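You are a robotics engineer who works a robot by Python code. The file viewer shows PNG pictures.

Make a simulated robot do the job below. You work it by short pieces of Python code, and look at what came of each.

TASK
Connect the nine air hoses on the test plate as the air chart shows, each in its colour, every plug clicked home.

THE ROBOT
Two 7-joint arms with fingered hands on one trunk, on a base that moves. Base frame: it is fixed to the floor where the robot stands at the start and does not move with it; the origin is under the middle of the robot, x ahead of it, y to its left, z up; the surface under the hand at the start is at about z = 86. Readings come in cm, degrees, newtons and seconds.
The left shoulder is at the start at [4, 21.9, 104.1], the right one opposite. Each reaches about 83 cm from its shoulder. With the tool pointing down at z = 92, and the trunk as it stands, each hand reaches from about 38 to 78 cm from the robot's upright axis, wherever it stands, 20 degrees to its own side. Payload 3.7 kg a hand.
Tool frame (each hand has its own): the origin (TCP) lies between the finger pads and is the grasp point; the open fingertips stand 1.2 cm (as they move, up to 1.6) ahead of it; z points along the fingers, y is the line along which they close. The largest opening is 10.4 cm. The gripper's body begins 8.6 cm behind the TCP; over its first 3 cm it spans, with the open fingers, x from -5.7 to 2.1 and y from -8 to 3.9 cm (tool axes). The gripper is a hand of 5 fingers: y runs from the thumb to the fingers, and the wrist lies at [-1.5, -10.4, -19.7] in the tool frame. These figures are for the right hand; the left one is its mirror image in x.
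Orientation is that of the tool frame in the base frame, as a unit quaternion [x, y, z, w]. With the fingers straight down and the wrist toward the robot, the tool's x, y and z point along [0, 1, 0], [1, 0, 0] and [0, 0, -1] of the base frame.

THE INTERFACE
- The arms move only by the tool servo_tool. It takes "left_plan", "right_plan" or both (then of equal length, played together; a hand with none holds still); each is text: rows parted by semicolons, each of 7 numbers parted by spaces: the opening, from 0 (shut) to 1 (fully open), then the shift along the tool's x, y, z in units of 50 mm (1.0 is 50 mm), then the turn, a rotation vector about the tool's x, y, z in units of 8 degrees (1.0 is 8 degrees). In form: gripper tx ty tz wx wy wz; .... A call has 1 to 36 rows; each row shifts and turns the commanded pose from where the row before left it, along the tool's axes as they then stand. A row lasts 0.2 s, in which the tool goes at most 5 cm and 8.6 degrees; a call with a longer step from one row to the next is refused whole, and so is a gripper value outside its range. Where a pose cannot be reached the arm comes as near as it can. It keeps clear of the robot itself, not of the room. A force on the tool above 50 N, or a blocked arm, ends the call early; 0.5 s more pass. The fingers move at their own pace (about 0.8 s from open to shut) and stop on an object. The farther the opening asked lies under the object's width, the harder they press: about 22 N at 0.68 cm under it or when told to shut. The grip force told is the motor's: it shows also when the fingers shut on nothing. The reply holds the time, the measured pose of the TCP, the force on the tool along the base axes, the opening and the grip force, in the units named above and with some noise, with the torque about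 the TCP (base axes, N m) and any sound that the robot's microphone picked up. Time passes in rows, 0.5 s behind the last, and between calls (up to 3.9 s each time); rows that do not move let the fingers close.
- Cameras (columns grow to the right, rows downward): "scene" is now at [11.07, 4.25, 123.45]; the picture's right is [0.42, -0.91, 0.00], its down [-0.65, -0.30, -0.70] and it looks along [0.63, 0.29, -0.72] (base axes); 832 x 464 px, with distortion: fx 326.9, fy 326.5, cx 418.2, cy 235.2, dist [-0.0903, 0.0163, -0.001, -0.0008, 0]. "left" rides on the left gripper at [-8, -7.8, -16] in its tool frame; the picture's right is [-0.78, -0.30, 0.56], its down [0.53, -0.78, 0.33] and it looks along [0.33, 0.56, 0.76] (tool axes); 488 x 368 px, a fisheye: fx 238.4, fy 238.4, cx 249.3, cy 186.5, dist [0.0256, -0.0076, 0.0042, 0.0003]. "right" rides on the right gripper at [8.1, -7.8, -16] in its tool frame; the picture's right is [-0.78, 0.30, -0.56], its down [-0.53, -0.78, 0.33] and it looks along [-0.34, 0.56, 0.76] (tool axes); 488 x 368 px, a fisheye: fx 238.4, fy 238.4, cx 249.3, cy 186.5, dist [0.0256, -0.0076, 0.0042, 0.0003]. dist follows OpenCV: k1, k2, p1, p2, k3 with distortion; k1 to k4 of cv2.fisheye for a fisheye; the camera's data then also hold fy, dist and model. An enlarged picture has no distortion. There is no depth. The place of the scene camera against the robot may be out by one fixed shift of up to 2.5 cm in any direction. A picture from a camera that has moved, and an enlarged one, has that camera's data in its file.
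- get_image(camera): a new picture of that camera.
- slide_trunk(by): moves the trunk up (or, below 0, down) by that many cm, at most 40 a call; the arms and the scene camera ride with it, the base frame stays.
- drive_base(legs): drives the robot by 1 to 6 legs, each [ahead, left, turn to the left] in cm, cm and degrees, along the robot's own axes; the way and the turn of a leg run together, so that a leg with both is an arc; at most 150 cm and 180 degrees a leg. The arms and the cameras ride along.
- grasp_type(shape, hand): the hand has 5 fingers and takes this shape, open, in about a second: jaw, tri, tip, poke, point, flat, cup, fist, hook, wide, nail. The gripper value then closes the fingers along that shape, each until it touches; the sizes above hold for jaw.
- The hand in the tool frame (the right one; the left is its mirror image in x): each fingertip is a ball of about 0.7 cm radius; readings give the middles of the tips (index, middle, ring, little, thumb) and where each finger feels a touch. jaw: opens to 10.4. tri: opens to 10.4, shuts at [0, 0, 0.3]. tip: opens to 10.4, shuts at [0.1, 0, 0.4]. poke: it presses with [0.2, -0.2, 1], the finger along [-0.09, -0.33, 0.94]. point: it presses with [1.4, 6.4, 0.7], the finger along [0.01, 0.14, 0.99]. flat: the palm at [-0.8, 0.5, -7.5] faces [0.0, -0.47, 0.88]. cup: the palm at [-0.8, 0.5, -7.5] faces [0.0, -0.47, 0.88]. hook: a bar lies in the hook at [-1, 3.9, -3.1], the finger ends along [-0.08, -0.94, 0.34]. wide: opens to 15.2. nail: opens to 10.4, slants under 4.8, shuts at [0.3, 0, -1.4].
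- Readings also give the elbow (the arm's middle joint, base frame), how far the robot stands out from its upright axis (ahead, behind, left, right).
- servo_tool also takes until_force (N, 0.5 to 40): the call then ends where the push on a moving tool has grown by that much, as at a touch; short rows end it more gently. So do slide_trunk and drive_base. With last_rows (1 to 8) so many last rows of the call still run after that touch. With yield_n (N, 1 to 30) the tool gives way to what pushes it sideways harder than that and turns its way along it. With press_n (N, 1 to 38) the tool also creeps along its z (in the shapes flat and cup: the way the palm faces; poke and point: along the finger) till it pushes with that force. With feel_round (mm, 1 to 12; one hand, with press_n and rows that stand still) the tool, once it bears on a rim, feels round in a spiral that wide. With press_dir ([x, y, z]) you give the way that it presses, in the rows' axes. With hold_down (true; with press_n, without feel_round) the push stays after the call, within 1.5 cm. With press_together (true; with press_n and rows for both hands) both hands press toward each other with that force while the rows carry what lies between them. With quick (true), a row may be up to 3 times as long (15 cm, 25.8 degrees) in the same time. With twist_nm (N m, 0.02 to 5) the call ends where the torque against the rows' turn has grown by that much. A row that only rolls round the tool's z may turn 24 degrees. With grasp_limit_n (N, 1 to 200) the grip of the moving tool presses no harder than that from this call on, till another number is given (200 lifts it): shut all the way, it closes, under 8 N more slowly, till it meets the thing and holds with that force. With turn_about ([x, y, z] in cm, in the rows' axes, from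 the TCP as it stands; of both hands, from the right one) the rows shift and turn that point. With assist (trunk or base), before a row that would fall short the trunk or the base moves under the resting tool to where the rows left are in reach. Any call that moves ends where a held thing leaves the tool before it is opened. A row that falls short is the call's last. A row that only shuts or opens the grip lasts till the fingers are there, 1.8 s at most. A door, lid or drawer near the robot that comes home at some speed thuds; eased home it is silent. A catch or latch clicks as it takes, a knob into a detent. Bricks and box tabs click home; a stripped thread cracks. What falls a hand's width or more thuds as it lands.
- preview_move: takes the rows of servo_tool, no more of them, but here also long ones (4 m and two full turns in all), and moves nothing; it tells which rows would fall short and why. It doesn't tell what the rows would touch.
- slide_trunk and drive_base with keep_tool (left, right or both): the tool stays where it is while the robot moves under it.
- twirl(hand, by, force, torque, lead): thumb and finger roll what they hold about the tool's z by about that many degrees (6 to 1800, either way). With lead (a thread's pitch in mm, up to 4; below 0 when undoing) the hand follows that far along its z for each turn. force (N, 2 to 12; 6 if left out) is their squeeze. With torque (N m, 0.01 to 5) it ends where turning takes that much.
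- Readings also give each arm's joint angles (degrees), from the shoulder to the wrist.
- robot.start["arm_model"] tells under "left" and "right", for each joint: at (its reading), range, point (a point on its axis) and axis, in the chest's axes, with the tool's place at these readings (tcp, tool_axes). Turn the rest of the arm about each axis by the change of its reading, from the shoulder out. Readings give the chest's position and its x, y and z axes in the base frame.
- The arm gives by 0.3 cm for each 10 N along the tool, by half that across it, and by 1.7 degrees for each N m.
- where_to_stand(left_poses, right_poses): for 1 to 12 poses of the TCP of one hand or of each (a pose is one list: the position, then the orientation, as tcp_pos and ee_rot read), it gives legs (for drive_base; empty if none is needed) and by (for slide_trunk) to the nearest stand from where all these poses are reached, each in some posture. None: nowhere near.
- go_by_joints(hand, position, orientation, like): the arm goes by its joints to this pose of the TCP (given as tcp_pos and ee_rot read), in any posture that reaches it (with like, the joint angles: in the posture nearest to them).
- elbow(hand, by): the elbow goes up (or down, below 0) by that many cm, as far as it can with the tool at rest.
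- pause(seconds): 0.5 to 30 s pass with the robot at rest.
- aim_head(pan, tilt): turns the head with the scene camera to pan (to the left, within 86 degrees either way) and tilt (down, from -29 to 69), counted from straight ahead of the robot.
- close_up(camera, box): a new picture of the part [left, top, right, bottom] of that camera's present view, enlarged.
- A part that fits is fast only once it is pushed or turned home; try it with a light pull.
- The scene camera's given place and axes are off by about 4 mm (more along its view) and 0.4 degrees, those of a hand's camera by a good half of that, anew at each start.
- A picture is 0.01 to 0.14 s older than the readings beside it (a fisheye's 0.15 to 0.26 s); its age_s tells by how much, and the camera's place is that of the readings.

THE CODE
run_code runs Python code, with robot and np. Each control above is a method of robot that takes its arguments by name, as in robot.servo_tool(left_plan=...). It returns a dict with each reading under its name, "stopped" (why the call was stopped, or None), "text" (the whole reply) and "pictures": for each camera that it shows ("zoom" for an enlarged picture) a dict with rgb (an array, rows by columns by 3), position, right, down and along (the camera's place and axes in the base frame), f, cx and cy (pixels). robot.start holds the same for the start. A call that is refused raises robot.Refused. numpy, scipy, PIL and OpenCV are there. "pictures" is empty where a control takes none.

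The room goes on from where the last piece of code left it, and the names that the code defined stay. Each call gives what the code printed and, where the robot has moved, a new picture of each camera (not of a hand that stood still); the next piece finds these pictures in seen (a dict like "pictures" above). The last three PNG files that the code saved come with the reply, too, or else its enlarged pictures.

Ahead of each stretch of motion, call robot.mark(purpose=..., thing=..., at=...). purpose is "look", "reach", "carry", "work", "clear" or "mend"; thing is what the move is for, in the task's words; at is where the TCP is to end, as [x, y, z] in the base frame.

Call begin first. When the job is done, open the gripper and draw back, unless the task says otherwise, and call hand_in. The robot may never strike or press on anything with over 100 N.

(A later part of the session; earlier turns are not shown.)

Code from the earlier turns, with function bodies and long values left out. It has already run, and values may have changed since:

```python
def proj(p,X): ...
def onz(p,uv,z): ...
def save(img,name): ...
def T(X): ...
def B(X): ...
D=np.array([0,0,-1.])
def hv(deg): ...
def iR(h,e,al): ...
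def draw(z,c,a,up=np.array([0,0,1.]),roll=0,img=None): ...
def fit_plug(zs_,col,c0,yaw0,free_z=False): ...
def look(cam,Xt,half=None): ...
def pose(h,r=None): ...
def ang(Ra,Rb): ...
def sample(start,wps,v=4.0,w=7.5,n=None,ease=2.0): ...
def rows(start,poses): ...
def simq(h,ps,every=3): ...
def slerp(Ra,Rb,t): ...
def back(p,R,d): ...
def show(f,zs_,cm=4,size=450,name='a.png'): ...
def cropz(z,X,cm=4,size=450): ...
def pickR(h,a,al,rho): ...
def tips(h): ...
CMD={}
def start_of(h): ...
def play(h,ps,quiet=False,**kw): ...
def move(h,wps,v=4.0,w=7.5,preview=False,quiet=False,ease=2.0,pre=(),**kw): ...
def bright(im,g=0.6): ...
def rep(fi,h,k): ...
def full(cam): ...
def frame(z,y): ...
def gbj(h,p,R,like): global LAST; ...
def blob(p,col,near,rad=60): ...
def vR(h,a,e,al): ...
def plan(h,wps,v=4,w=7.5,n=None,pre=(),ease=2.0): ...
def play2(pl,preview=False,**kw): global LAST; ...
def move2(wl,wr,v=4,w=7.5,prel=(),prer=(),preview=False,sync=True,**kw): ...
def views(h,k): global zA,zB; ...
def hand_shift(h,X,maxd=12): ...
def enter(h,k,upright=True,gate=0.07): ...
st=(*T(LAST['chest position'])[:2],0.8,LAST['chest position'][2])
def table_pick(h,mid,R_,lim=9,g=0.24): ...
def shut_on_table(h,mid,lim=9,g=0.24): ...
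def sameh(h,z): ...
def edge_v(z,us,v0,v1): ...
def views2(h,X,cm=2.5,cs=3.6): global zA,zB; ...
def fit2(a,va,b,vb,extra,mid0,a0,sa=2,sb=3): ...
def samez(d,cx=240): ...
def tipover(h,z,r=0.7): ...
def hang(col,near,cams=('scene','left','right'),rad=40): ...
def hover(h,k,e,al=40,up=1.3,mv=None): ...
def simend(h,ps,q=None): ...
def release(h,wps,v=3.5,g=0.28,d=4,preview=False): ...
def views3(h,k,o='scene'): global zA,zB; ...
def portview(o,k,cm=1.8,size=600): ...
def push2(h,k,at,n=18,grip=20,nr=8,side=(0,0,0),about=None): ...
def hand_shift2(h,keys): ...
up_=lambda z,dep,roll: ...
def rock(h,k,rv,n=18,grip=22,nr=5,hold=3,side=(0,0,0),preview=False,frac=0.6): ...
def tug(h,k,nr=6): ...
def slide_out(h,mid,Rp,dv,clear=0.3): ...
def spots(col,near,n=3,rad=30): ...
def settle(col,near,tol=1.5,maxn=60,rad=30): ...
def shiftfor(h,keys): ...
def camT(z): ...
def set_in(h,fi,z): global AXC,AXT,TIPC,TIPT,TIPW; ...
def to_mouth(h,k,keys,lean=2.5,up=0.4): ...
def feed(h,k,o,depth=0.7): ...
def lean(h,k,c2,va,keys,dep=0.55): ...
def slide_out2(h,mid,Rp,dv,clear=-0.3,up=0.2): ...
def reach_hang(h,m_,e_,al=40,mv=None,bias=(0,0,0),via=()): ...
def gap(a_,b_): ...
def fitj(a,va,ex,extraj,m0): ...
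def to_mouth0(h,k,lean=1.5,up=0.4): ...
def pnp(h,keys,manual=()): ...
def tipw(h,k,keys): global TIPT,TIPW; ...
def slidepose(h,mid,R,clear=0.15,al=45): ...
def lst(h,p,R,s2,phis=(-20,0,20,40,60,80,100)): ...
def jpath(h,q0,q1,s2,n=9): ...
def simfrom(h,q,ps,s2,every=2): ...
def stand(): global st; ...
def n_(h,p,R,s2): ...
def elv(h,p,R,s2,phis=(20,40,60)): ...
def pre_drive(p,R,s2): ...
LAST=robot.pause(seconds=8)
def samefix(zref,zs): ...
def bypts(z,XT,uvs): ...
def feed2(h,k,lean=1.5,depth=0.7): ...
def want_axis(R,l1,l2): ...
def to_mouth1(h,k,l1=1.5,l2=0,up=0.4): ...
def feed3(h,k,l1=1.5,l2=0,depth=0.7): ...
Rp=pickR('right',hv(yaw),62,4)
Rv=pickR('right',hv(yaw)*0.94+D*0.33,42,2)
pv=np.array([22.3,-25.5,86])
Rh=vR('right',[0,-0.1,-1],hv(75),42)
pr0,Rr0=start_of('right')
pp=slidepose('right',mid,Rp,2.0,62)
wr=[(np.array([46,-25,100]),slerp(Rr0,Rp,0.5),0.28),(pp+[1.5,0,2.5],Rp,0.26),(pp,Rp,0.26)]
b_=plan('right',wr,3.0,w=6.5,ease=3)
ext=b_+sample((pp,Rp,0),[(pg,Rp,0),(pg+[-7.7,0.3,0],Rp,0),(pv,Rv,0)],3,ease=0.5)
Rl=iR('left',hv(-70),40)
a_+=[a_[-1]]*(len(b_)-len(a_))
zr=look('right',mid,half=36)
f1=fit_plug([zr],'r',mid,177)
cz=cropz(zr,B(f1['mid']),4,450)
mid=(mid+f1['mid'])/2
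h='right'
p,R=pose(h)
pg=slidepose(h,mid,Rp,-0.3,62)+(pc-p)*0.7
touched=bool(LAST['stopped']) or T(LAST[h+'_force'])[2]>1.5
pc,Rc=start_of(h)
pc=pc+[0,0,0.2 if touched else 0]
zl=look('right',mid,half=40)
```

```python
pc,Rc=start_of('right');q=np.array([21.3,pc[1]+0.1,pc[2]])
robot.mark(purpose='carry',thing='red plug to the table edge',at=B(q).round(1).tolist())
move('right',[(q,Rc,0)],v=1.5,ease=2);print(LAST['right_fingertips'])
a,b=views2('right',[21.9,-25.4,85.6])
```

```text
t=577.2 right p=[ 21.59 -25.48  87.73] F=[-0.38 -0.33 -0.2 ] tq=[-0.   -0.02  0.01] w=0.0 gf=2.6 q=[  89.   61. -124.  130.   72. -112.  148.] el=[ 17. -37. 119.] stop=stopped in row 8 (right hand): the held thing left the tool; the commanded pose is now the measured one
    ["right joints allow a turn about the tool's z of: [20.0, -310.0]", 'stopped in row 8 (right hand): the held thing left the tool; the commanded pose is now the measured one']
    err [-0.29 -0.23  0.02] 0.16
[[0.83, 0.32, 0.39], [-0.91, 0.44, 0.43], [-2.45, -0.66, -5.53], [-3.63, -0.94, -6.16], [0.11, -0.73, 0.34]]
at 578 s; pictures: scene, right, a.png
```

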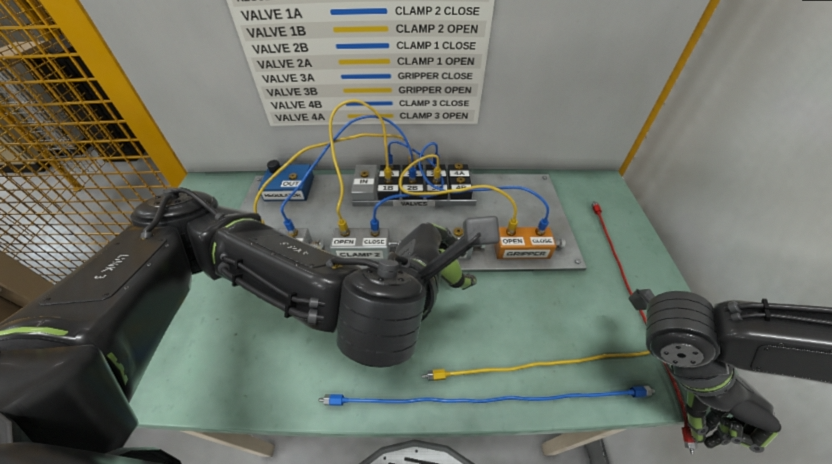

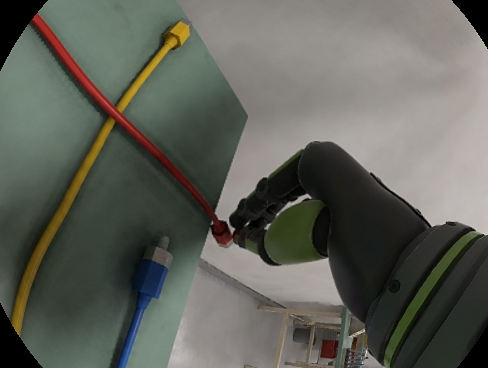

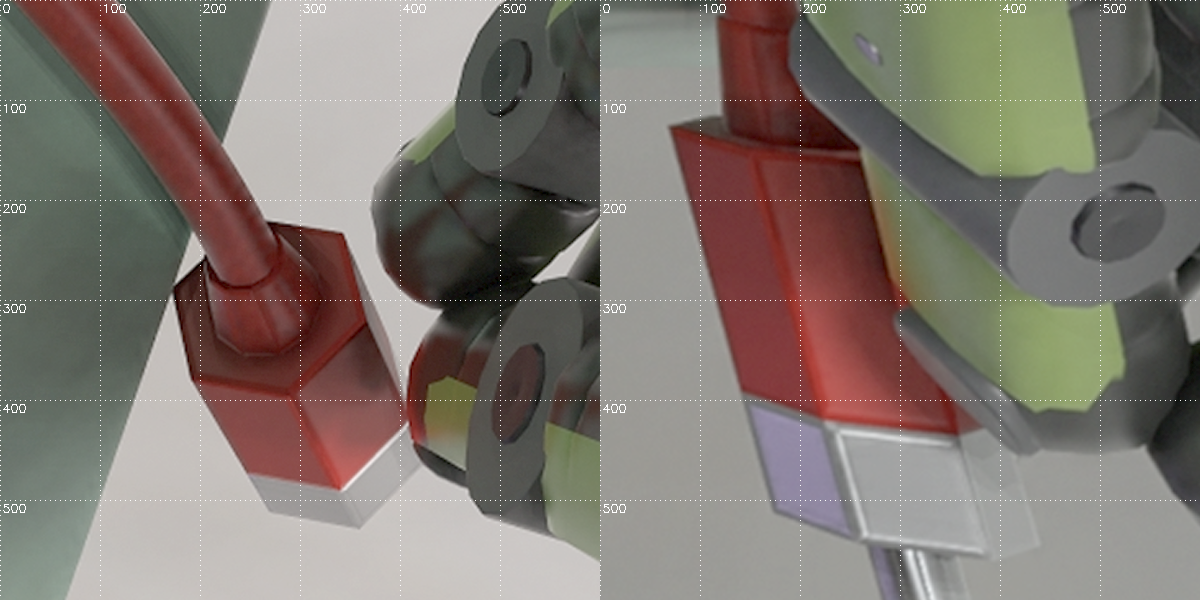

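```python
va=[(173,290),(193,379),(295,393),(367,325),(345,233)]
ex=[(a,-0.78,-1,(247,471),3),(a,-0.78,-2,(341,489),3),(a,-0.78,-3,(409,424),3),(a,0,-1,(270,512),4),(a,0,-2,(358,529),4)]
m0=[21.9,-25.4,85.6];a0=np.array([-0.94,0,-0.33])
fa=fit2(a,va,None,[],ex,m0,a0)
best=None
for j in range(6):
    f_=fit2(a,va,None,[],ex+[(b,-2.6,-j,(70,126),8),(b,-2.6,-j-1,(153,152),8),(b,-0.78,-j,(143,392),8),(b,-0.78,-j-1,(222,418),8),(b,-0.78,-j-2,(357,432),8)],m0,a0)
    if best is None or f_['cost']<best['cost']: best=f_
fb=best
for f in (fa,fb): print(f['mid'],f['at'],f['cost'])
save(np.hstack([draw(z,fb['c'],fb['a'],fb['up'],fb['roll'],bright(z['rgb'],.6)) for z in (a,b)]),'a.png')
print([T(onz(a,uv,86)).round(2).tolist() for uv in [(268,0),(170,290),(65,598)]])
m_=(fa['mid']+fb['mid'])/2;ax=fa['at']
Rv=pickR('right',ax,42,2);pv=m_-Rv@np.array([-0.1,0.05,0.55]);print(pv,ang(Rv,Rp))
ps=plan('right',[(pv+[-0.3,0,1.6],Rv,0.3),(pv,Rv,0.3)],v=1.2,pre=(0.3,))
wl=[(pv+[0.5,0,3],Rv,0),(np.array([33,-25,97]),slerp(Rv,Rh,0.25),0),(np.array([42,-24,110]),slerp(Rv,Rh,0.65),0),(np.array([41,-23,121.5]),Rh,0),(np.array([41,-11,122]),Rh,0)]
ps2=sample((pv,Rv,0),wl,3);simq('right',ps+ps2,2);print(len(ps+ps2),robot.preview_move(right_plan='; '.join(rows(start_of('right'),ps+ps2)[:36]))['text'].split('\n')[0])
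```

```text
[ 21.68 -24.82  85.71] [-0.94  0.01 -0.34] 5.735223298455828
[ 21.71 -24.8   85.73] [-0.94  0.01 -0.34] 6.678817979667977
[[23.88, -27.0, 86.0], [23.86, -24.46, 86.0], [23.86, -22.13, 86.0]]
[ 22.04 -24.75  86.16] 2.6766968639660185
0 True [  89.   61. -124.  129.   72. -112.  148.] [ 17. -37. 119.]
2 True [  89.   61. -123.  130.   72. -111.  147.] [ 17. -37. 119.]
4 True [  88.   59. -124.  128.   70. -110.  147.] [ 18. -37. 118.]
6 True [  88.   60. -124.  129.   71. -110.  147.] [ 18. -37. 118.]
8 True [  96.   63. -120.  133.   73. -113.  140.] [ 16. -37. 121.]
10 True [ 102.   65. -116.  132.   71. -110.  128.] [ 15. -38. 122.]
12 True [ 107.   67. -112.  129.   70. -104.  116.] [ 14. -38. 123.]
14 True [ 112.   71. -107.  127.   71.  -96.  103.] [ 11. -38. 124.]
16 True [ 116.   74. -102.  123.   75.  -88.   89.] [  9. -39. 124.]
18 True [119.  80. -97. 121.  84. -80.  75.] [  6. -39. 123.]
20 True [123.  84. -93. 117.  96. -75.  61.] [  4. -39. 123.]
22 True [123.  87. -91. 113. 108. -67.  46.] [  3. -39. 122.]
24 True [124.  83. -90. 121. 104. -66.  60.] [  4. -39. 123.]
26 True [125.  78. -90. 127.  99. -64.  72.] [  7. -39. 125.]
27 True [125.  77. -90. 128.  98. -64.  74.] [  7. -39. 125.]
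28 every row is in reach
at 578 s; pictures: scene, a.png
```

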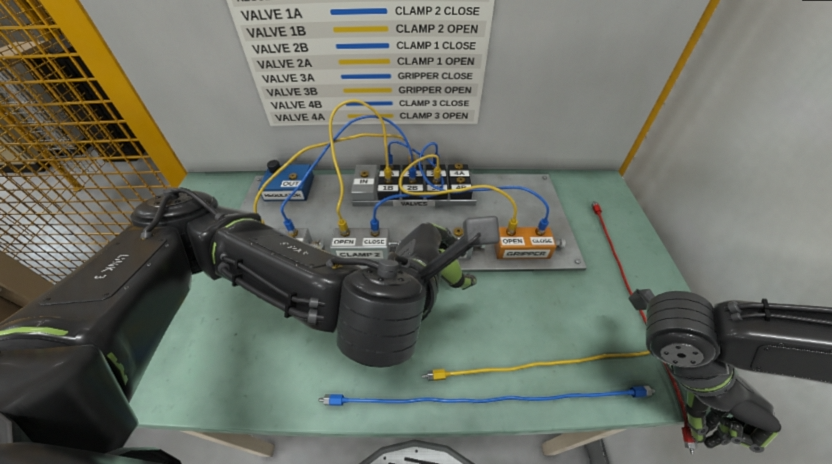

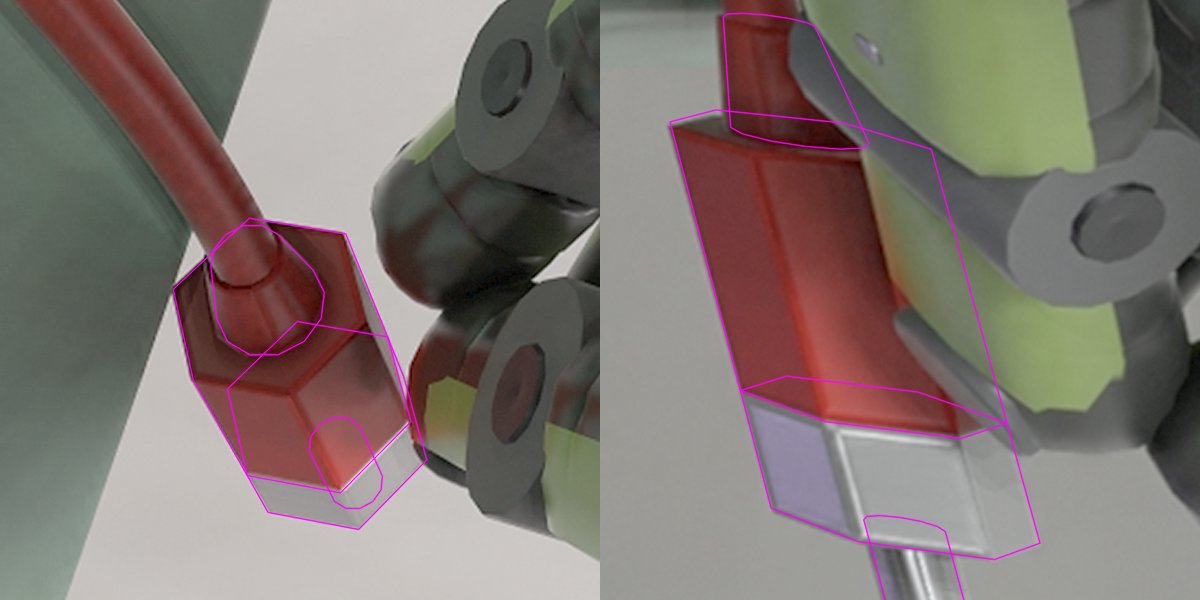

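```python
robot.mark(purpose='reach',thing='overhanging red plug',at=B(pv).round(1).tolist())
move('right',[(pv+[-0.3,0,1.4],Rv,0.3),(pv,Rv,0.3)],v=1.0,pre=(0.3,))
p,R=pose('right');print(R.T@(m_-p));zl=look('right',m_,half=40);sz=samez(zl);save(tipover('right',sz),'b.png');print(proj(sz,B(m_)))
```

```text
t=580.0 right p=[ 22.07 -24.9   86.14] F=[-0.08  0.12  1.3 ] tq=[ 0.    0.01 -0.01] w=3.07 gf=0.1 q=[  87.   60. -124.  128.   70. -110.  147.] el=[ 17. -36. 118.] stop=None
    ["right joints allow a turn about the tool's z of: [30.0, -300.0]"]
    err [-0.02  0.14  0.02] 0.36
[-0.13 -0.09  0.54]
[204.47 255.56]
at 580 s; pictures: scene, right, b.png
```

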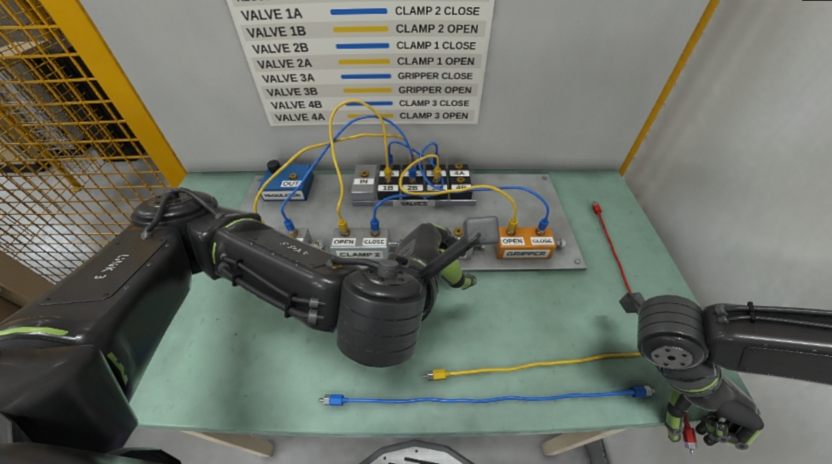

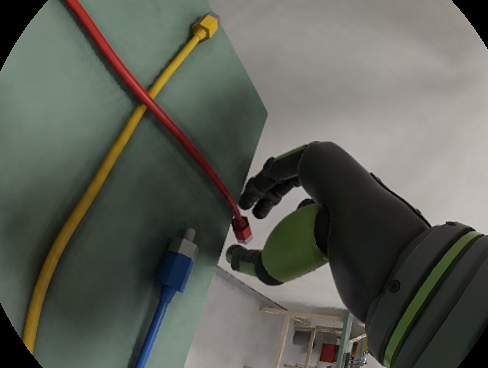

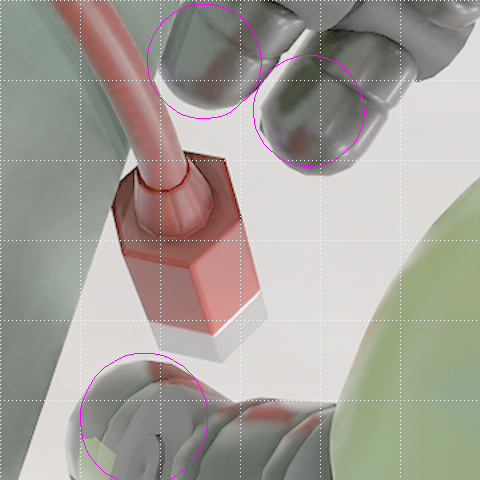

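```python
pc,Rc=start_of('right');pc=pc+Rc@np.array([0,-0.12,0]);play('right',[(pc,Rc,0.2),(pc,Rc,0)],grasp_limit_n=13,quiet=True);ft=np.array(LAST['right_fingertips']);print(ft,[l for l in LAST['text'].split('\n') if 'touch' in l])
zl=look('right',m_,half=40);sz=samez(zl);save(tipover('right',sz),'b.png')
if ft[0,1]-ft[4,1]>2.0 and ft[1,1]-ft[4,1]>1.9:
    robot.mark(purpose='carry',thing='red hose (regulator out to valve in)',at=B([42,-11,129.5]).round(1).tolist())
    wl=[(pc+[0.5,0,3],Rc,0),(np.array([33,-25,97]),slerp(Rc,Rh,0.25),0),(np.array([42,-24,110]),slerp(Rc,Rh,0.65),0),(np.array([41,-23,121.5]),Rh,0)]
    play('right',plan('right',wl,v=3));print(LAST['right_fingertips'])
```

```text
[[ 0.93  1.23  0.4 ]
 [-0.81  0.78  0.31]
 [-2.37 -0.69 -5.74]
 [-3.6  -0.77 -6.28]
 [ 0.01 -1.16  0.2 ]] ['right_touch: [[0.72, 0.8, 0.23], [-0.53, 0.45, 0.97], -, -, [0.13, -0.6, 0.33]]']
t=585.8 right p=[ 41.13 -22.78 121.67] F=[ 0.42  0.52 -0.6 ] tq=[-0.03  0.05  0.01] w=0.76 gf=13.4 q=[120.  87. -88. 113. 108. -68.  46.] el=[  2. -39. 122.] stop=None
    ['right_touch: [[0.67, 0.91, 0.33], [-0.49, 0.45, 1.01], -, -, [0.15, -0.46, 0.4]]', "right joints allow a turn about the tool's z of: [140.0, -140.0]"]
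    err [-0.13 -0.22 -0.17] 0.39
[[0.83, 1.3, 0.41], [-0.86, 0.71, 0.32], [-2.5, -0.4, -6.56], [-3.62, -0.61, -6.95], [-0.14, -0.96, 0.19]]
at 586 s; pictures: scene, right, b.png
```

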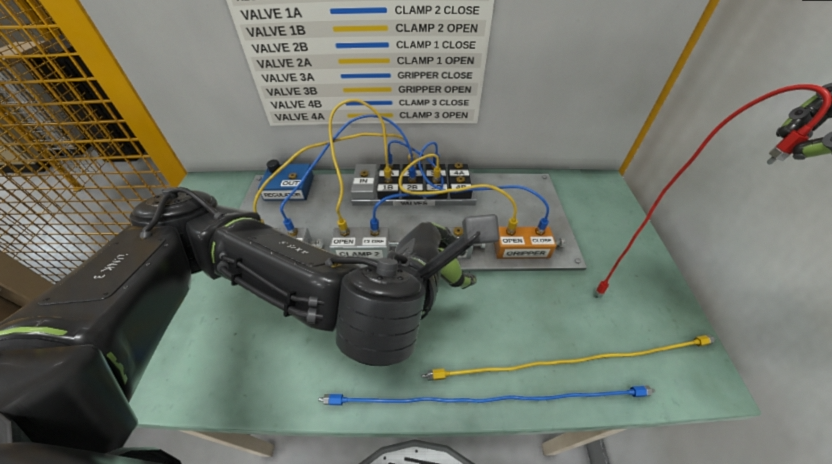

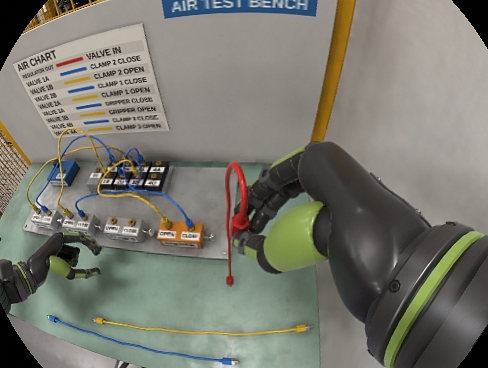

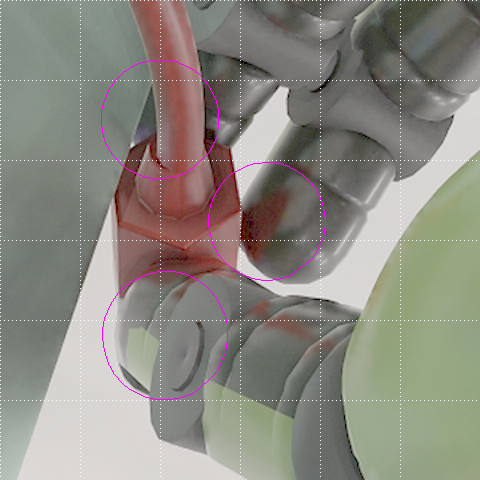

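```python
ps=plan('right',[(np.array([40,-10,121.8]),Rh,0)],v=1.6,ease=3)
zs_=[122.1,122.4,122.7,123.05,123.35,123.65,123.95,124.25,124.55,124.9,125.4,126.2,127.3,128.4,129.2,129.5]
ps+=[(np.array([40,-10,z_]),Rh,0) for z_ in zs_];simq('right',ps,4)
pv_=robot.preview_move(right_plan='; '.join(rows(start_of('right'),ps)))['text'].split('\n')[0];print(pv_)
if 'every row' in pv_:
    play('right',ps);print(LAST['right_fingertips'])
    hist=[tuple(int(v) for v in blob(full('scene'),'r',[44,-7,93.5],35)) for j in range(8)];print(hist)
```

```text
0 True [120.  87. -88. 113. 108. -68.  47.] [  3. -39. 122.]
4 True [121.  85. -87. 121. 104. -66.  57.] [  4. -39. 122.]
8 True [122.  80. -86. 128. 100. -65.  71.] [  6. -39. 124.]
12 True [123.  77. -86. 130.  98. -66.  77.] [  7. -39. 125.]
16 True [124.  76. -85. 128. 100. -67.  76.] [  8. -39. 125.]
20 True [125.  75. -84. 127. 101. -69.  76.] [  8. -39. 126.]
24 True [128.  72. -83. 123. 104. -72.  76.] [  9. -38. 127.]
27 True [130.  70. -81. 119. 106. -74.  75.] [ 10. -38. 128.]
every row is in reach
t=592.3 right p=[ 39.92  -9.91 129.56] F=[-0.46 -0.21 -0.4 ] tq=[-0.   -0.01  0.01] w=0.8 gf=13.0 q=[131.  70. -83. 120. 106. -74.  75.] el=[  9. -38. 128.] stop=None
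    ['right_touch: [[0.75, 0.94, 0.31], [-0.37, 0.43, 0.99], -, -, [0.15, -0.56, 0.43]]', "right joints allow a turn about the tool's z of: [140.0, -170.0]"]
    err [ 0.08 -0.09 -0.06] 0.26
[[0.77, 1.21, 0.47], [-0.86, 0.71, 0.32], [-2.5, -0.4, -6.56], [-3.62, -0.61, -6.95], [0.05, -0.98, 0.15]]
[(562, 270), (563, 272), (561, 270), (565, 272), (563, 273), (561, 271), (564, 272), (565, 273)]
at 595 s; pictures: scene, right
```

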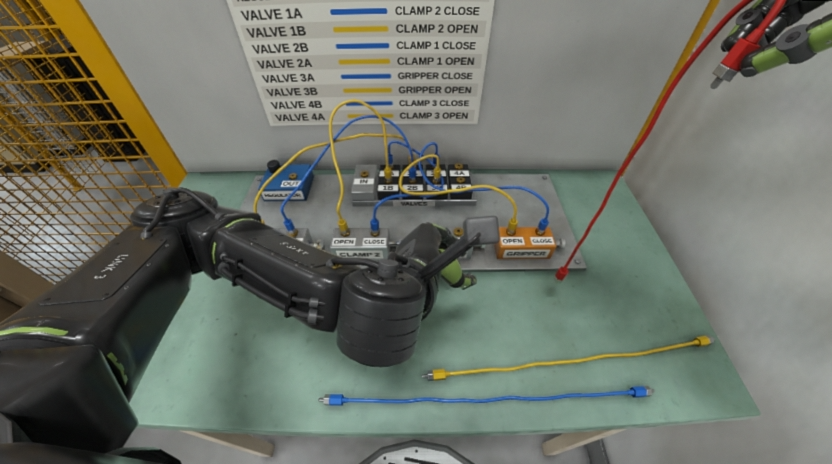

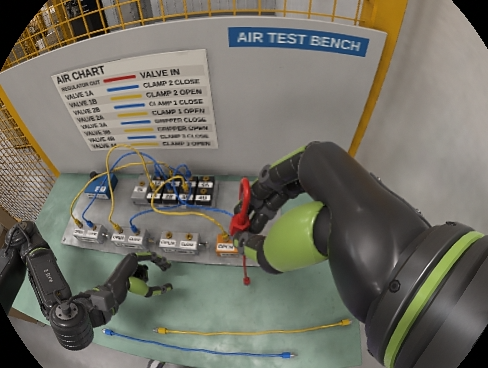

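```python
LAST=robot.pause(seconds=3)
hist=[tuple(int(v) for v in blob(full('scene'),'r',[44,-7,93.5],35)) for j in range(6)];print(hist)
f,Z=hang('r',[45,-8.5,93.5],('scene','left','right'),rad=25)
p,R=pose('right');zl=look('right',p,half=40);sz=samez(zl);save(tipover('right',sz),'b.png')
```

```text
[(563, 272), (563, 273), (563, 272), (563, 272), (563, 273), (563, 273)]
[array([563., 273.]), array([394., 238.])]
rough [44.98 -8.95 94.37]
mid [45.02 -9.13 93.47] axis [-0.03  0.01 -1.  ] cost -11.266909056021811
at 599 s; pictures: scene, a.png, b.png
```

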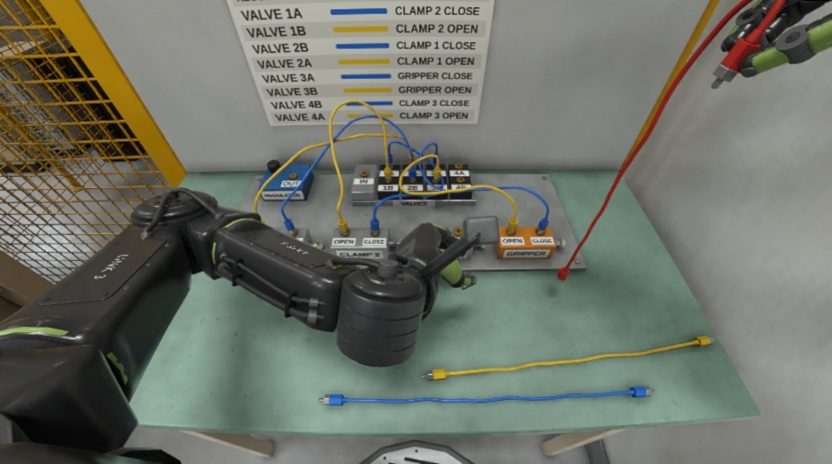

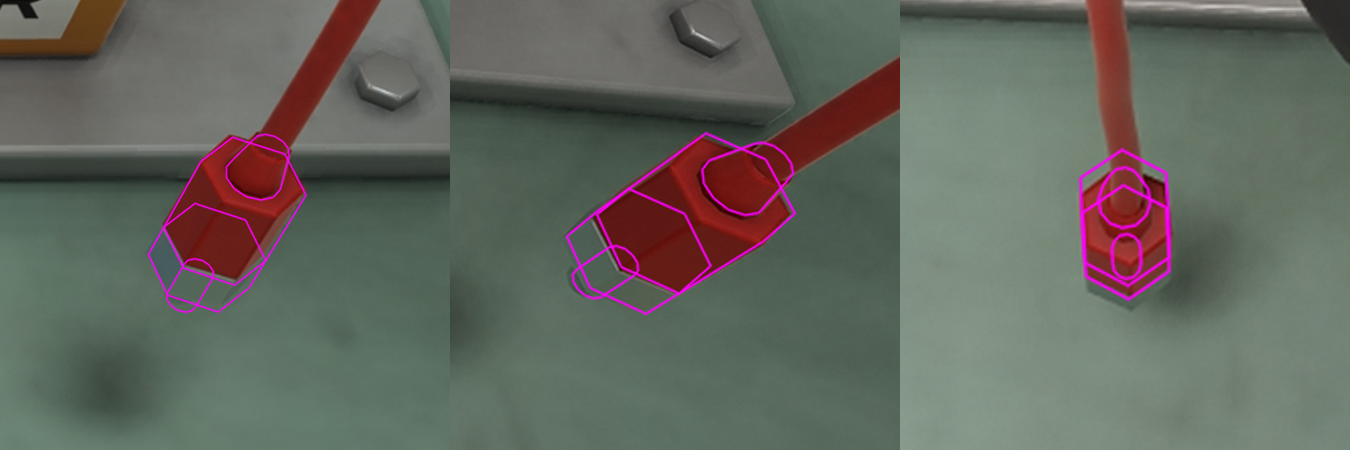

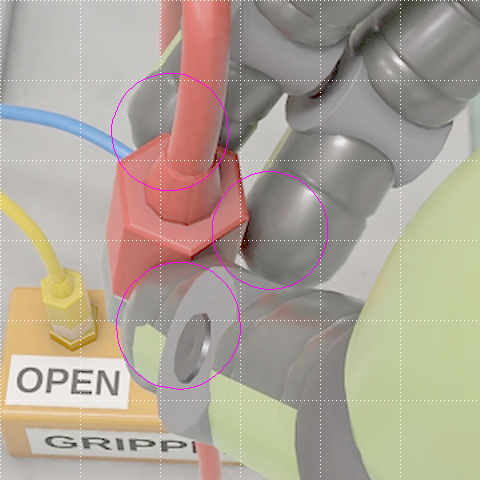

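```python
m_=f['mid'];print(n_('left',m_,iR('left',hv(-70),40),st));e=reach_hang('left',m_,-70,bias=(0,0,-0.1))
```

```text
0..100
t=601.7 left p=[45.11 -8.89 93.85] F=[-0.21 -0.47 -0.5 ] tq=[ 0.04  0.   -0.01] w=2.98 gf=0.0 q=[ 64.  -1. -90. 103.  12. -96. 142.] el=[ 40.  28. 106.] stop=None
    ['right_touch: [[0.7, 0.85, 0.32], [-0.44, 0.36, 0.89], -, -, [0.24, -0.41, 0.45]]', "left joints allow a turn about the tool's z of: [360.0, -60.0]"]
    err [-0.09  0.04  0.02] 0.33
[ 0.1  -0.17  0.41]
[286.   263.71] [289.24 261.31]
at 602 s; pictures: scene, left, b.png
```

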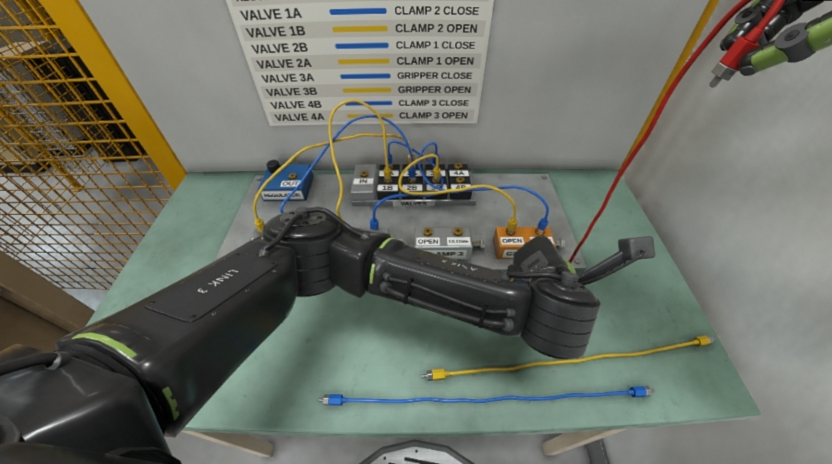

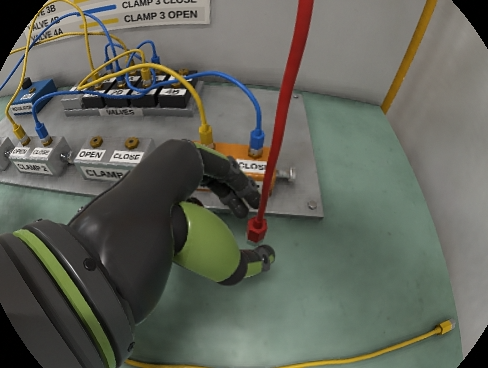

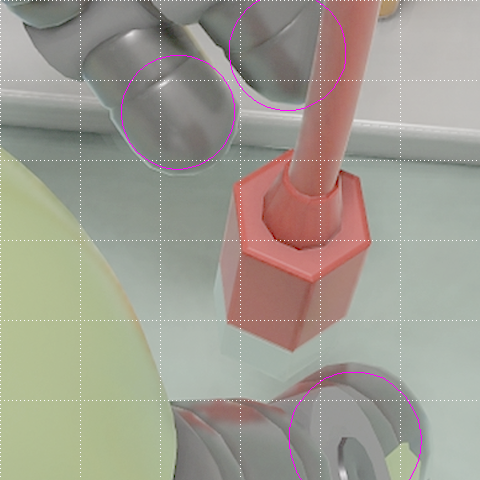

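```python
zl=look('left',m_,half=40);sz=samez(zl);p,R=pose('left')
fh=fit2(sz,[(233,187),(242,254),(313,281),(371,240),(360,173)],None,[],[(sz,-0.78,-1,(227,323),2),(sz,-0.78,-2,(292,352),2),(sz,-0.78,-3,(345,316),2)],m_,D,sa=1.5);rep(fh,'left','GO')
mt=R.T@(fh['mid']-p);print([round(float((t-fh['mid'])@fh['at']),2) for t in tips('left')])
if abs(mt[2]-0.5)<0.3:
    pc,Rc=start_of('left');play('left',[(pc,Rc,0.2),(pc,Rc,0)],grasp_limit_n=13);print(LAST['left_fingertips'])
    zl=look('left',m_,half=40);sz=samez(zl);save(tipover('left',sz),'b.png')
```

```text
cost 5.5 axis [ 0.01  0.02 -1.  ] | tool mid [-0.08 -0.39  0.04] axis [0.66 0.01 0.75] | tip-port [-11.54  -5.82  -0.09]
[-0.27, 0.88, 0.2]
at 602 s; pictures: 1717_zoom.png
```

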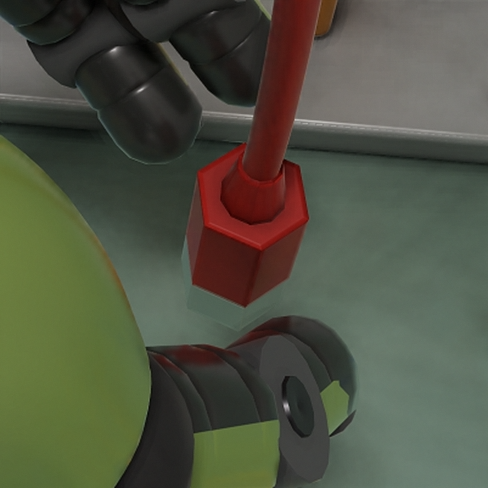

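```python
pc,Rc=start_of('left');pc=pc+Rc@np.array([0,-0.1,0]);play('left',[(pc,Rc,0.2),(pc,Rc,0)],grasp_limit_n=13);print(LAST['left_fingertips'])
zl=look('left',m_,half=40);sz=samez(zl);save(tipover('left',sz),'b.png')
for sL in ((6,31.5,1,120.2),(6,28,3,120.2),(6,24,6,120.2),(6,20,10,120.2),(6,15,12,120.2)):
    print(sL)
    for e in (-10,0,10,20):
        p_,R_=hover('right','IN',e,28);print('  IN',e,n_('right',p_,R_,sL),elv('right',p_,R_,sL,(40,80)))
    for e in (-30,-45,-60,-75):
        p_,R_=hover('left','OUT',e,34);print('  OUT',e,n_('left',p_,R_,sL),elv('left',p_,R_,sL,(40,80)))
```

```text
t=603.5 left p=[44.97 -8.91 93.8 ] F=[-0.06 -0.29  0.7 ] tq=[-0.01 -0.01 -0.03] w=1.09 gf=4.8 q=[ 64.  -1. -90. 104.  12. -96. 142.] el=[ 40.  28. 106.] stop=None
    ['right_touch: [[0.69, 0.88, 0.23], [-0.42, 0.36, 0.83], -, -, [0.2, -0.5, 0.46]]', "left joints allow a turn about the tool's z of: [360.0, -60.0]"]
    err [-0.04  0.03  0.07] 0.33
[[-0.91, 0.97, 0.36], [0.91, 1.44, 0.41], [2.5, -0.67, -5.41], [3.55, -0.85, -6.05], [0.08, -1.49, 0.28]]
(6, 31.5, 1, 120.2)
  IN -10 - []
  IN 0 20..130 [(40, [39, 19, 111]), (80, [41, 17, 115])]
  IN 10 10..130 [(40, [39, 16, 108]), (80, [41, 13, 114])]
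  IN 20 0..130 [(40, [39, 13, 106]), (80, [41, 9, 114])]
  OUT -30 -10..130 [(40, [36, 57, 102]), (80, [39, 62, 113])]
  OUT -45 -10..130 [(40, [35, 60, 102]), (80, [38, 66, 112])]
  OUT -60 -10..130 [(40, [34, 62, 102]), (80, [37, 68, 112])]
  OUT -75 -10..130 [(40, [34, 63, 103]), (80, [36, 69, 113])]
(6, 28, 3, 120.2)
  IN -10 - []
  IN 0 40..130 [(40, [39, 19, 112]), (80, [40, 17, 115])]
  IN 10 20..130 [(40, [39, 15, 109]), (80, [42, 12, 115])]
  IN 20 10..130 [(40, [39, 12, 107]), (80, [42, 9, 114])]
  OUT -30 -10..130 [(40, [34, 56, 102]), (80, [38, 61, 113])]
  OUT -45 -10..130 [(40, [33, 58, 102]), (80, [36, 64, 112])]
  OUT -60 -10..130 [(40, [33, 60, 102]), (80, [35, 66, 113])]
  OUT -75 -10..130 [(40, [33, 61, 103]), (80, [35, 67, 113])]
(6, 24, 6, 120.2)
  IN -10 - []
  IN 0 - []
  IN 10 20..130 [(40, [40, 14, 110]), (80, [42, 12, 115])]
  IN 20 10..130 [(40, [40, 11, 107]), (80, [43, 8, 114])]
  OUT -30 -10..130 [(40, [33, 54, 103]), (80, [36, 59, 113])]
  OUT -45 -10..130 [(40, [32, 56, 102]), (80, [34, 62, 113])]
  OUT -60 -10..130 [(40, [31, 58, 103]), (80, [33, 64, 113])]
  OUT -75 -10..130 [(40, [32, 58, 104]), (80, [33, 64, 113])]
(6, 20, 10, 120.2)
  IN -10 - []
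  IN 0 - []
  IN 10 30..130 [(40, [40, 13, 111]), (80, [42, 12, 115])]
  IN 20 10..130 [(40, [41, 10, 108]), (80, [44, 8, 114])]
  OUT -30 -10..130 [(40, [31, 51, 103]), (80, [33, 57, 113])]
  OUT -45 -10..130 [(40, [30, 53, 103]), (80, [32, 59, 113])]
  OUT -60 -10..130 [(40, [30, 55, 104]), (80, [31, 60, 113])]
  OUT -75 -10..130 [(40, [31, 55, 106]), (80, [32, 60, 113])]
(6, 15, 12, 120.2)
  IN -10 - []
  IN 0 - []
  IN 10 - []
  IN 20 30..130 [(40, [40, 10, 111]), (80, [42, 9, 115])]
  OUT -30 -10..130 [(40, [30, 48, 104]), (80, [31, 54, 113])]
  OUT -45 -10..130 [(40, [29, 50, 104]), (80, [30, 56, 113])]
  OUT -60 -10..130 [(40, [29, 51, 105]), (80, [30, 56, 113])]
  OUT -75 -10..130 [(40, [31, 51, 107]), (80, [31, 55, 114])]
at 604 s; pictures: scene, left, b.png
```

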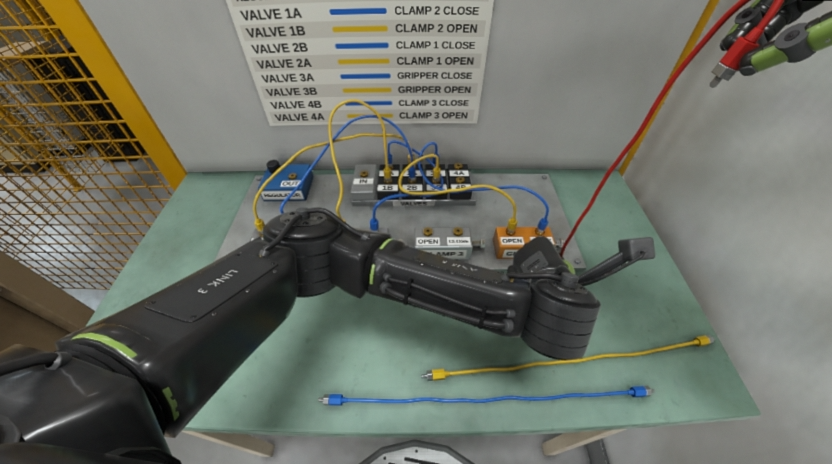

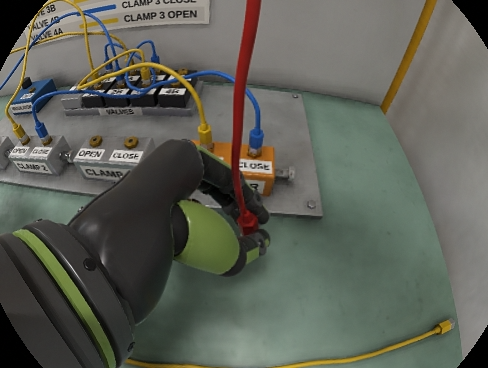

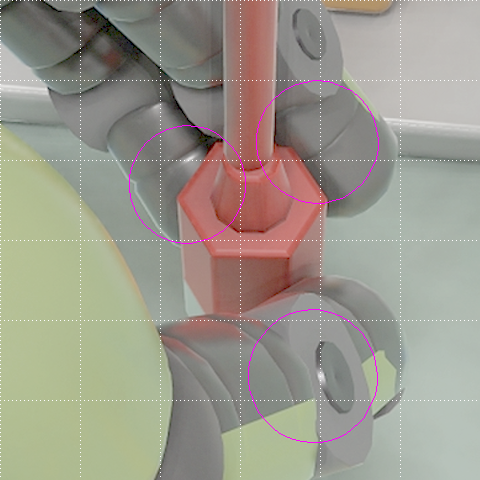

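```python
zl=look('left',m_,half=40);sz=samez(zl);p,R=pose('left')
fh=fit2(sz,[(179,199),(214,255),(291,256),(327,201),(293,146),(217,143)],None,[],[(sz,None,-1,(216,315),2),(sz,None,-2,(289,290),2),(sz,None,0,(184,265),2)],m_,D,sa=1.5);rep(fh,'left','GO')
for t in tips('left'):
    d=t-fh['mid'];s_=d@fh['at'];print(round(s_,2),round(np.linalg.norm(d-s_*fh['at']),2))
z3=look('right',m_,half=16);save(z3['rgb'],'a.png');save(tipover('left',sz),'b.png')
```

```text
cost 2.7 axis [-0.06 -0.09 -0.99] | tool mid [ 0.14 -0.12 -0.07] axis [ 0.59 -0.08  0.8 ] | tip-port [-11.65  -5.77  -0.19]
-0.37 1.53
0.72 1.66
0.36 1.37
at 604 s; pictures: a.png, b.png
```

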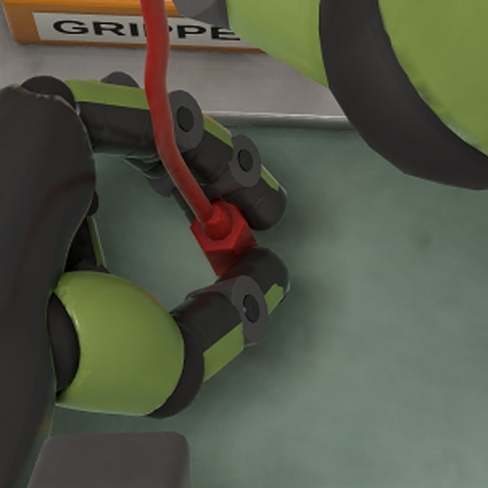

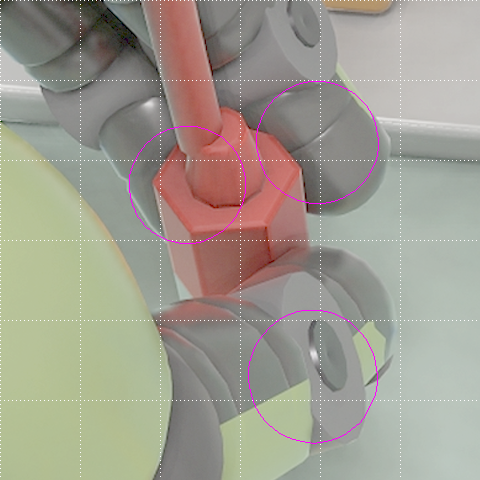

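```python
pc,Rc=start_of('left');q=pc+Rc@np.array([-0.1,-0.18,-0.45]);robot.mark(purpose='mend',thing='free plug of the red hose',at=B(q).round(1).tolist())
play('left',[(pc,Rc,0.17),(pc*.7+q*.3,Rc,0.2),(pc*.3+q*.7,Rc,0.23),(q,Rc,0.26),(q,Rc,0.26)])
LAST=robot.pause(seconds=2)
ims=[]
for i in range(3):
    zl=look('left',m_,half=40);sz=samez(zl);ims.append(tipover('left',sz))
save(np.hstack(ims),'b.png');print(LAST['right_fingertips'])
```

```text
t=606.2 left p=[44.69 -8.81 94.42] F=[0.35 0.64 1.1 ] tq=[ 0.01  0.05 -0.01] w=2.79 gf=0.0 q=[ 64.  -1. -90. 105.  12. -97. 142.] el=[ 40.  28. 106.] stop=None
    ['right_touch: [[0.77, 0.86, 0.27], [-0.46, 0.42, 0.92], -, -, [0.16, -0.5, 0.31]]', "left joints allow a turn about the tool's z of: [360.0, -60.0]"]
    err [-0.01  0.06 -0.14] 0.33
[[0.77, 1.21, 0.47], [-0.8, 0.71, 0.3], [-2.5, -0.4, -6.56], [-3.62, -0.61, -6.95], [0.02, -0.99, 0.23]]
at 608 s; pictures: scene, left, b.png
```

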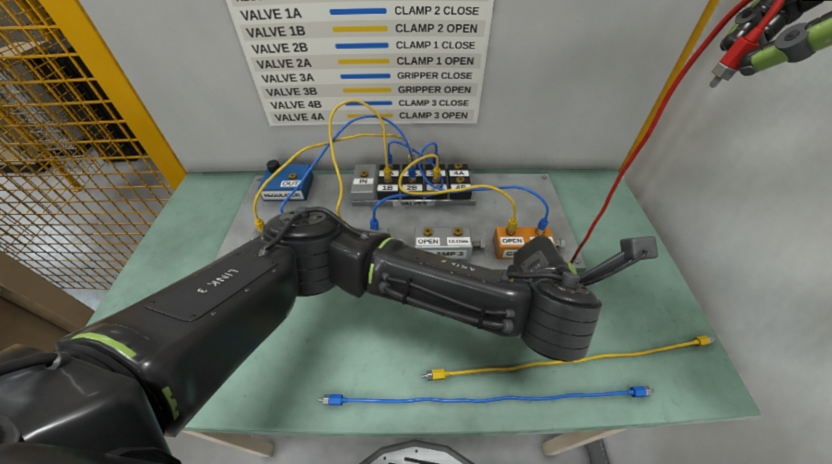

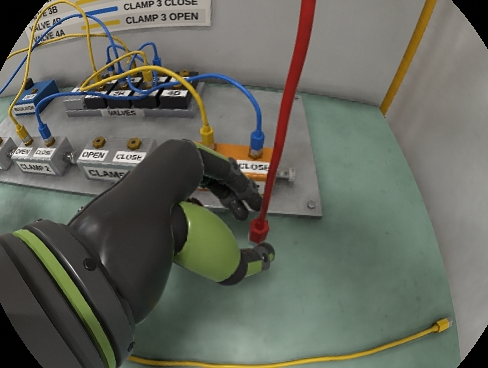

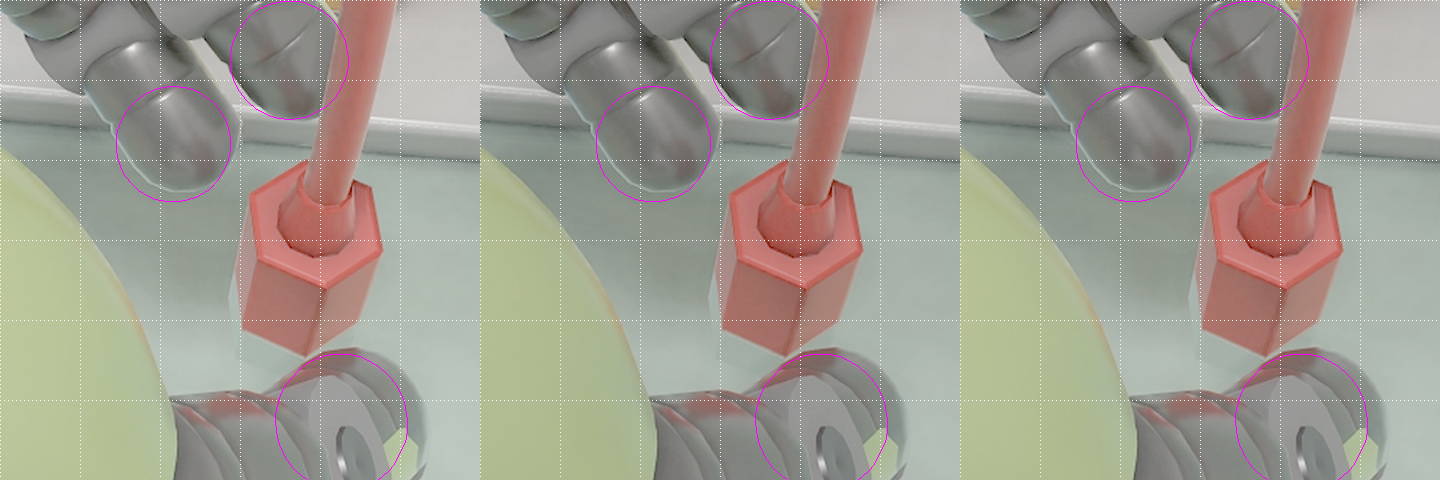

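```python
p,R=pose('left')
fh=fit2(sz,[(250,194),(257,260),(327,289),(383,250),(372,186)],None,[],[(sz,-0.78,-1,(243,329),2),(sz,-0.78,-2,(306,357),2),(sz,-0.78,-3,(358,320),2)],m_,D,sa=1.5);rep(fh,'left','GO')
for t in tips('left'):
    d=t-fh['mid'];s_=d@fh['at'];print(round(s_,2),R.T@(d-s_*fh['at']))
print(LAST['left_fingertips'])
z3=look('right',m_,half=16);save(z3['rgb'],'a.png')
```

```text
cost 1.1 axis [ 0.01  0.01 -1.  ] | tool mid [ 0.04 -0.22  0.79] axis [0.65 0.01 0.76] | tip-port [-11.68  -6.06  -0.19]
-0.91 [-0.39  2.28  0.29]
0.33 [ 0.67  2.17 -0.61]
-0.44 [ 0.19 -1.92 -0.13]
[[-0.94, 2.05, 0.4], [0.92, 1.96, 0.43], [2.48, -0.65, -5.58], [3.65, -0.87, -6.01], [-0.05, -2.14, 0.33]]
at 608 s; pictures: a.png
```

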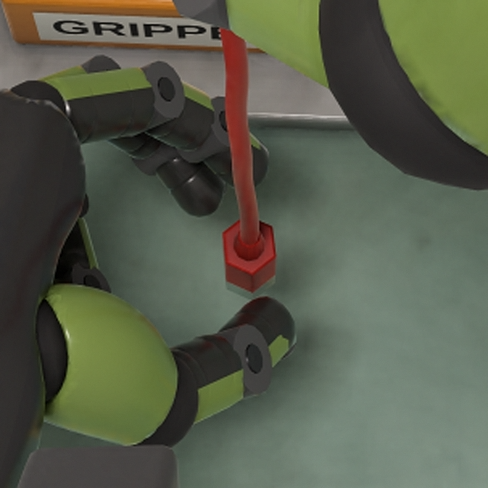

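```python
pc,Rc=start_of('left');pc=pc+Rc@np.array([0.03,-0.08,0.1]);play('left',[(pc,Rc,0.2),(pc,Rc,0),(pc,Rc,0)],grasp_limit_n=13);print(LAST['left_fingertips'])
zl=look('left',m_,half=40);sz=samez(zl);save(tipover('left',sz),'b.png')
```

```text
t=610.1 left p=[44.65 -8.83 94.08] F=[-0.52  0.42  0.9 ] tq=[0.01 0.01 0.01] w=0.78 gf=13.0 q=[ 64.  -1. -90. 104.  12. -97. 142.] el=[ 40.  28. 106.] stop=None
    ['left_mean force: [-0.12, -0.18, 0.01]', 'left_touch: [[-0.81, 0.55, 0.3], [0.72, 0.58, 0.96], -, -, [-0.09, -0.8, 0.47]]', 'right_mean force: [-0.21, -0.29, -0.74]', 'right_touch: [[0.67, 0.87, 0.3], [-0.35, 0.39, 0.94], -, -, [0.24, -0.51, 0.4]]', "left joints allow a turn about the tool's z of: [360.0, -60.0]"]
    err [-0.02  0.02  0.1 ] 0.33
[[-0.86, 1.02, 0.46], [0.87, 0.92, 0.42], [2.58, -0.84, -5.9], [3.52, -0.85, -6.54], [-0.1, -1.27, 0.24]]
at 610 s; pictures: scene, left, b.png
```

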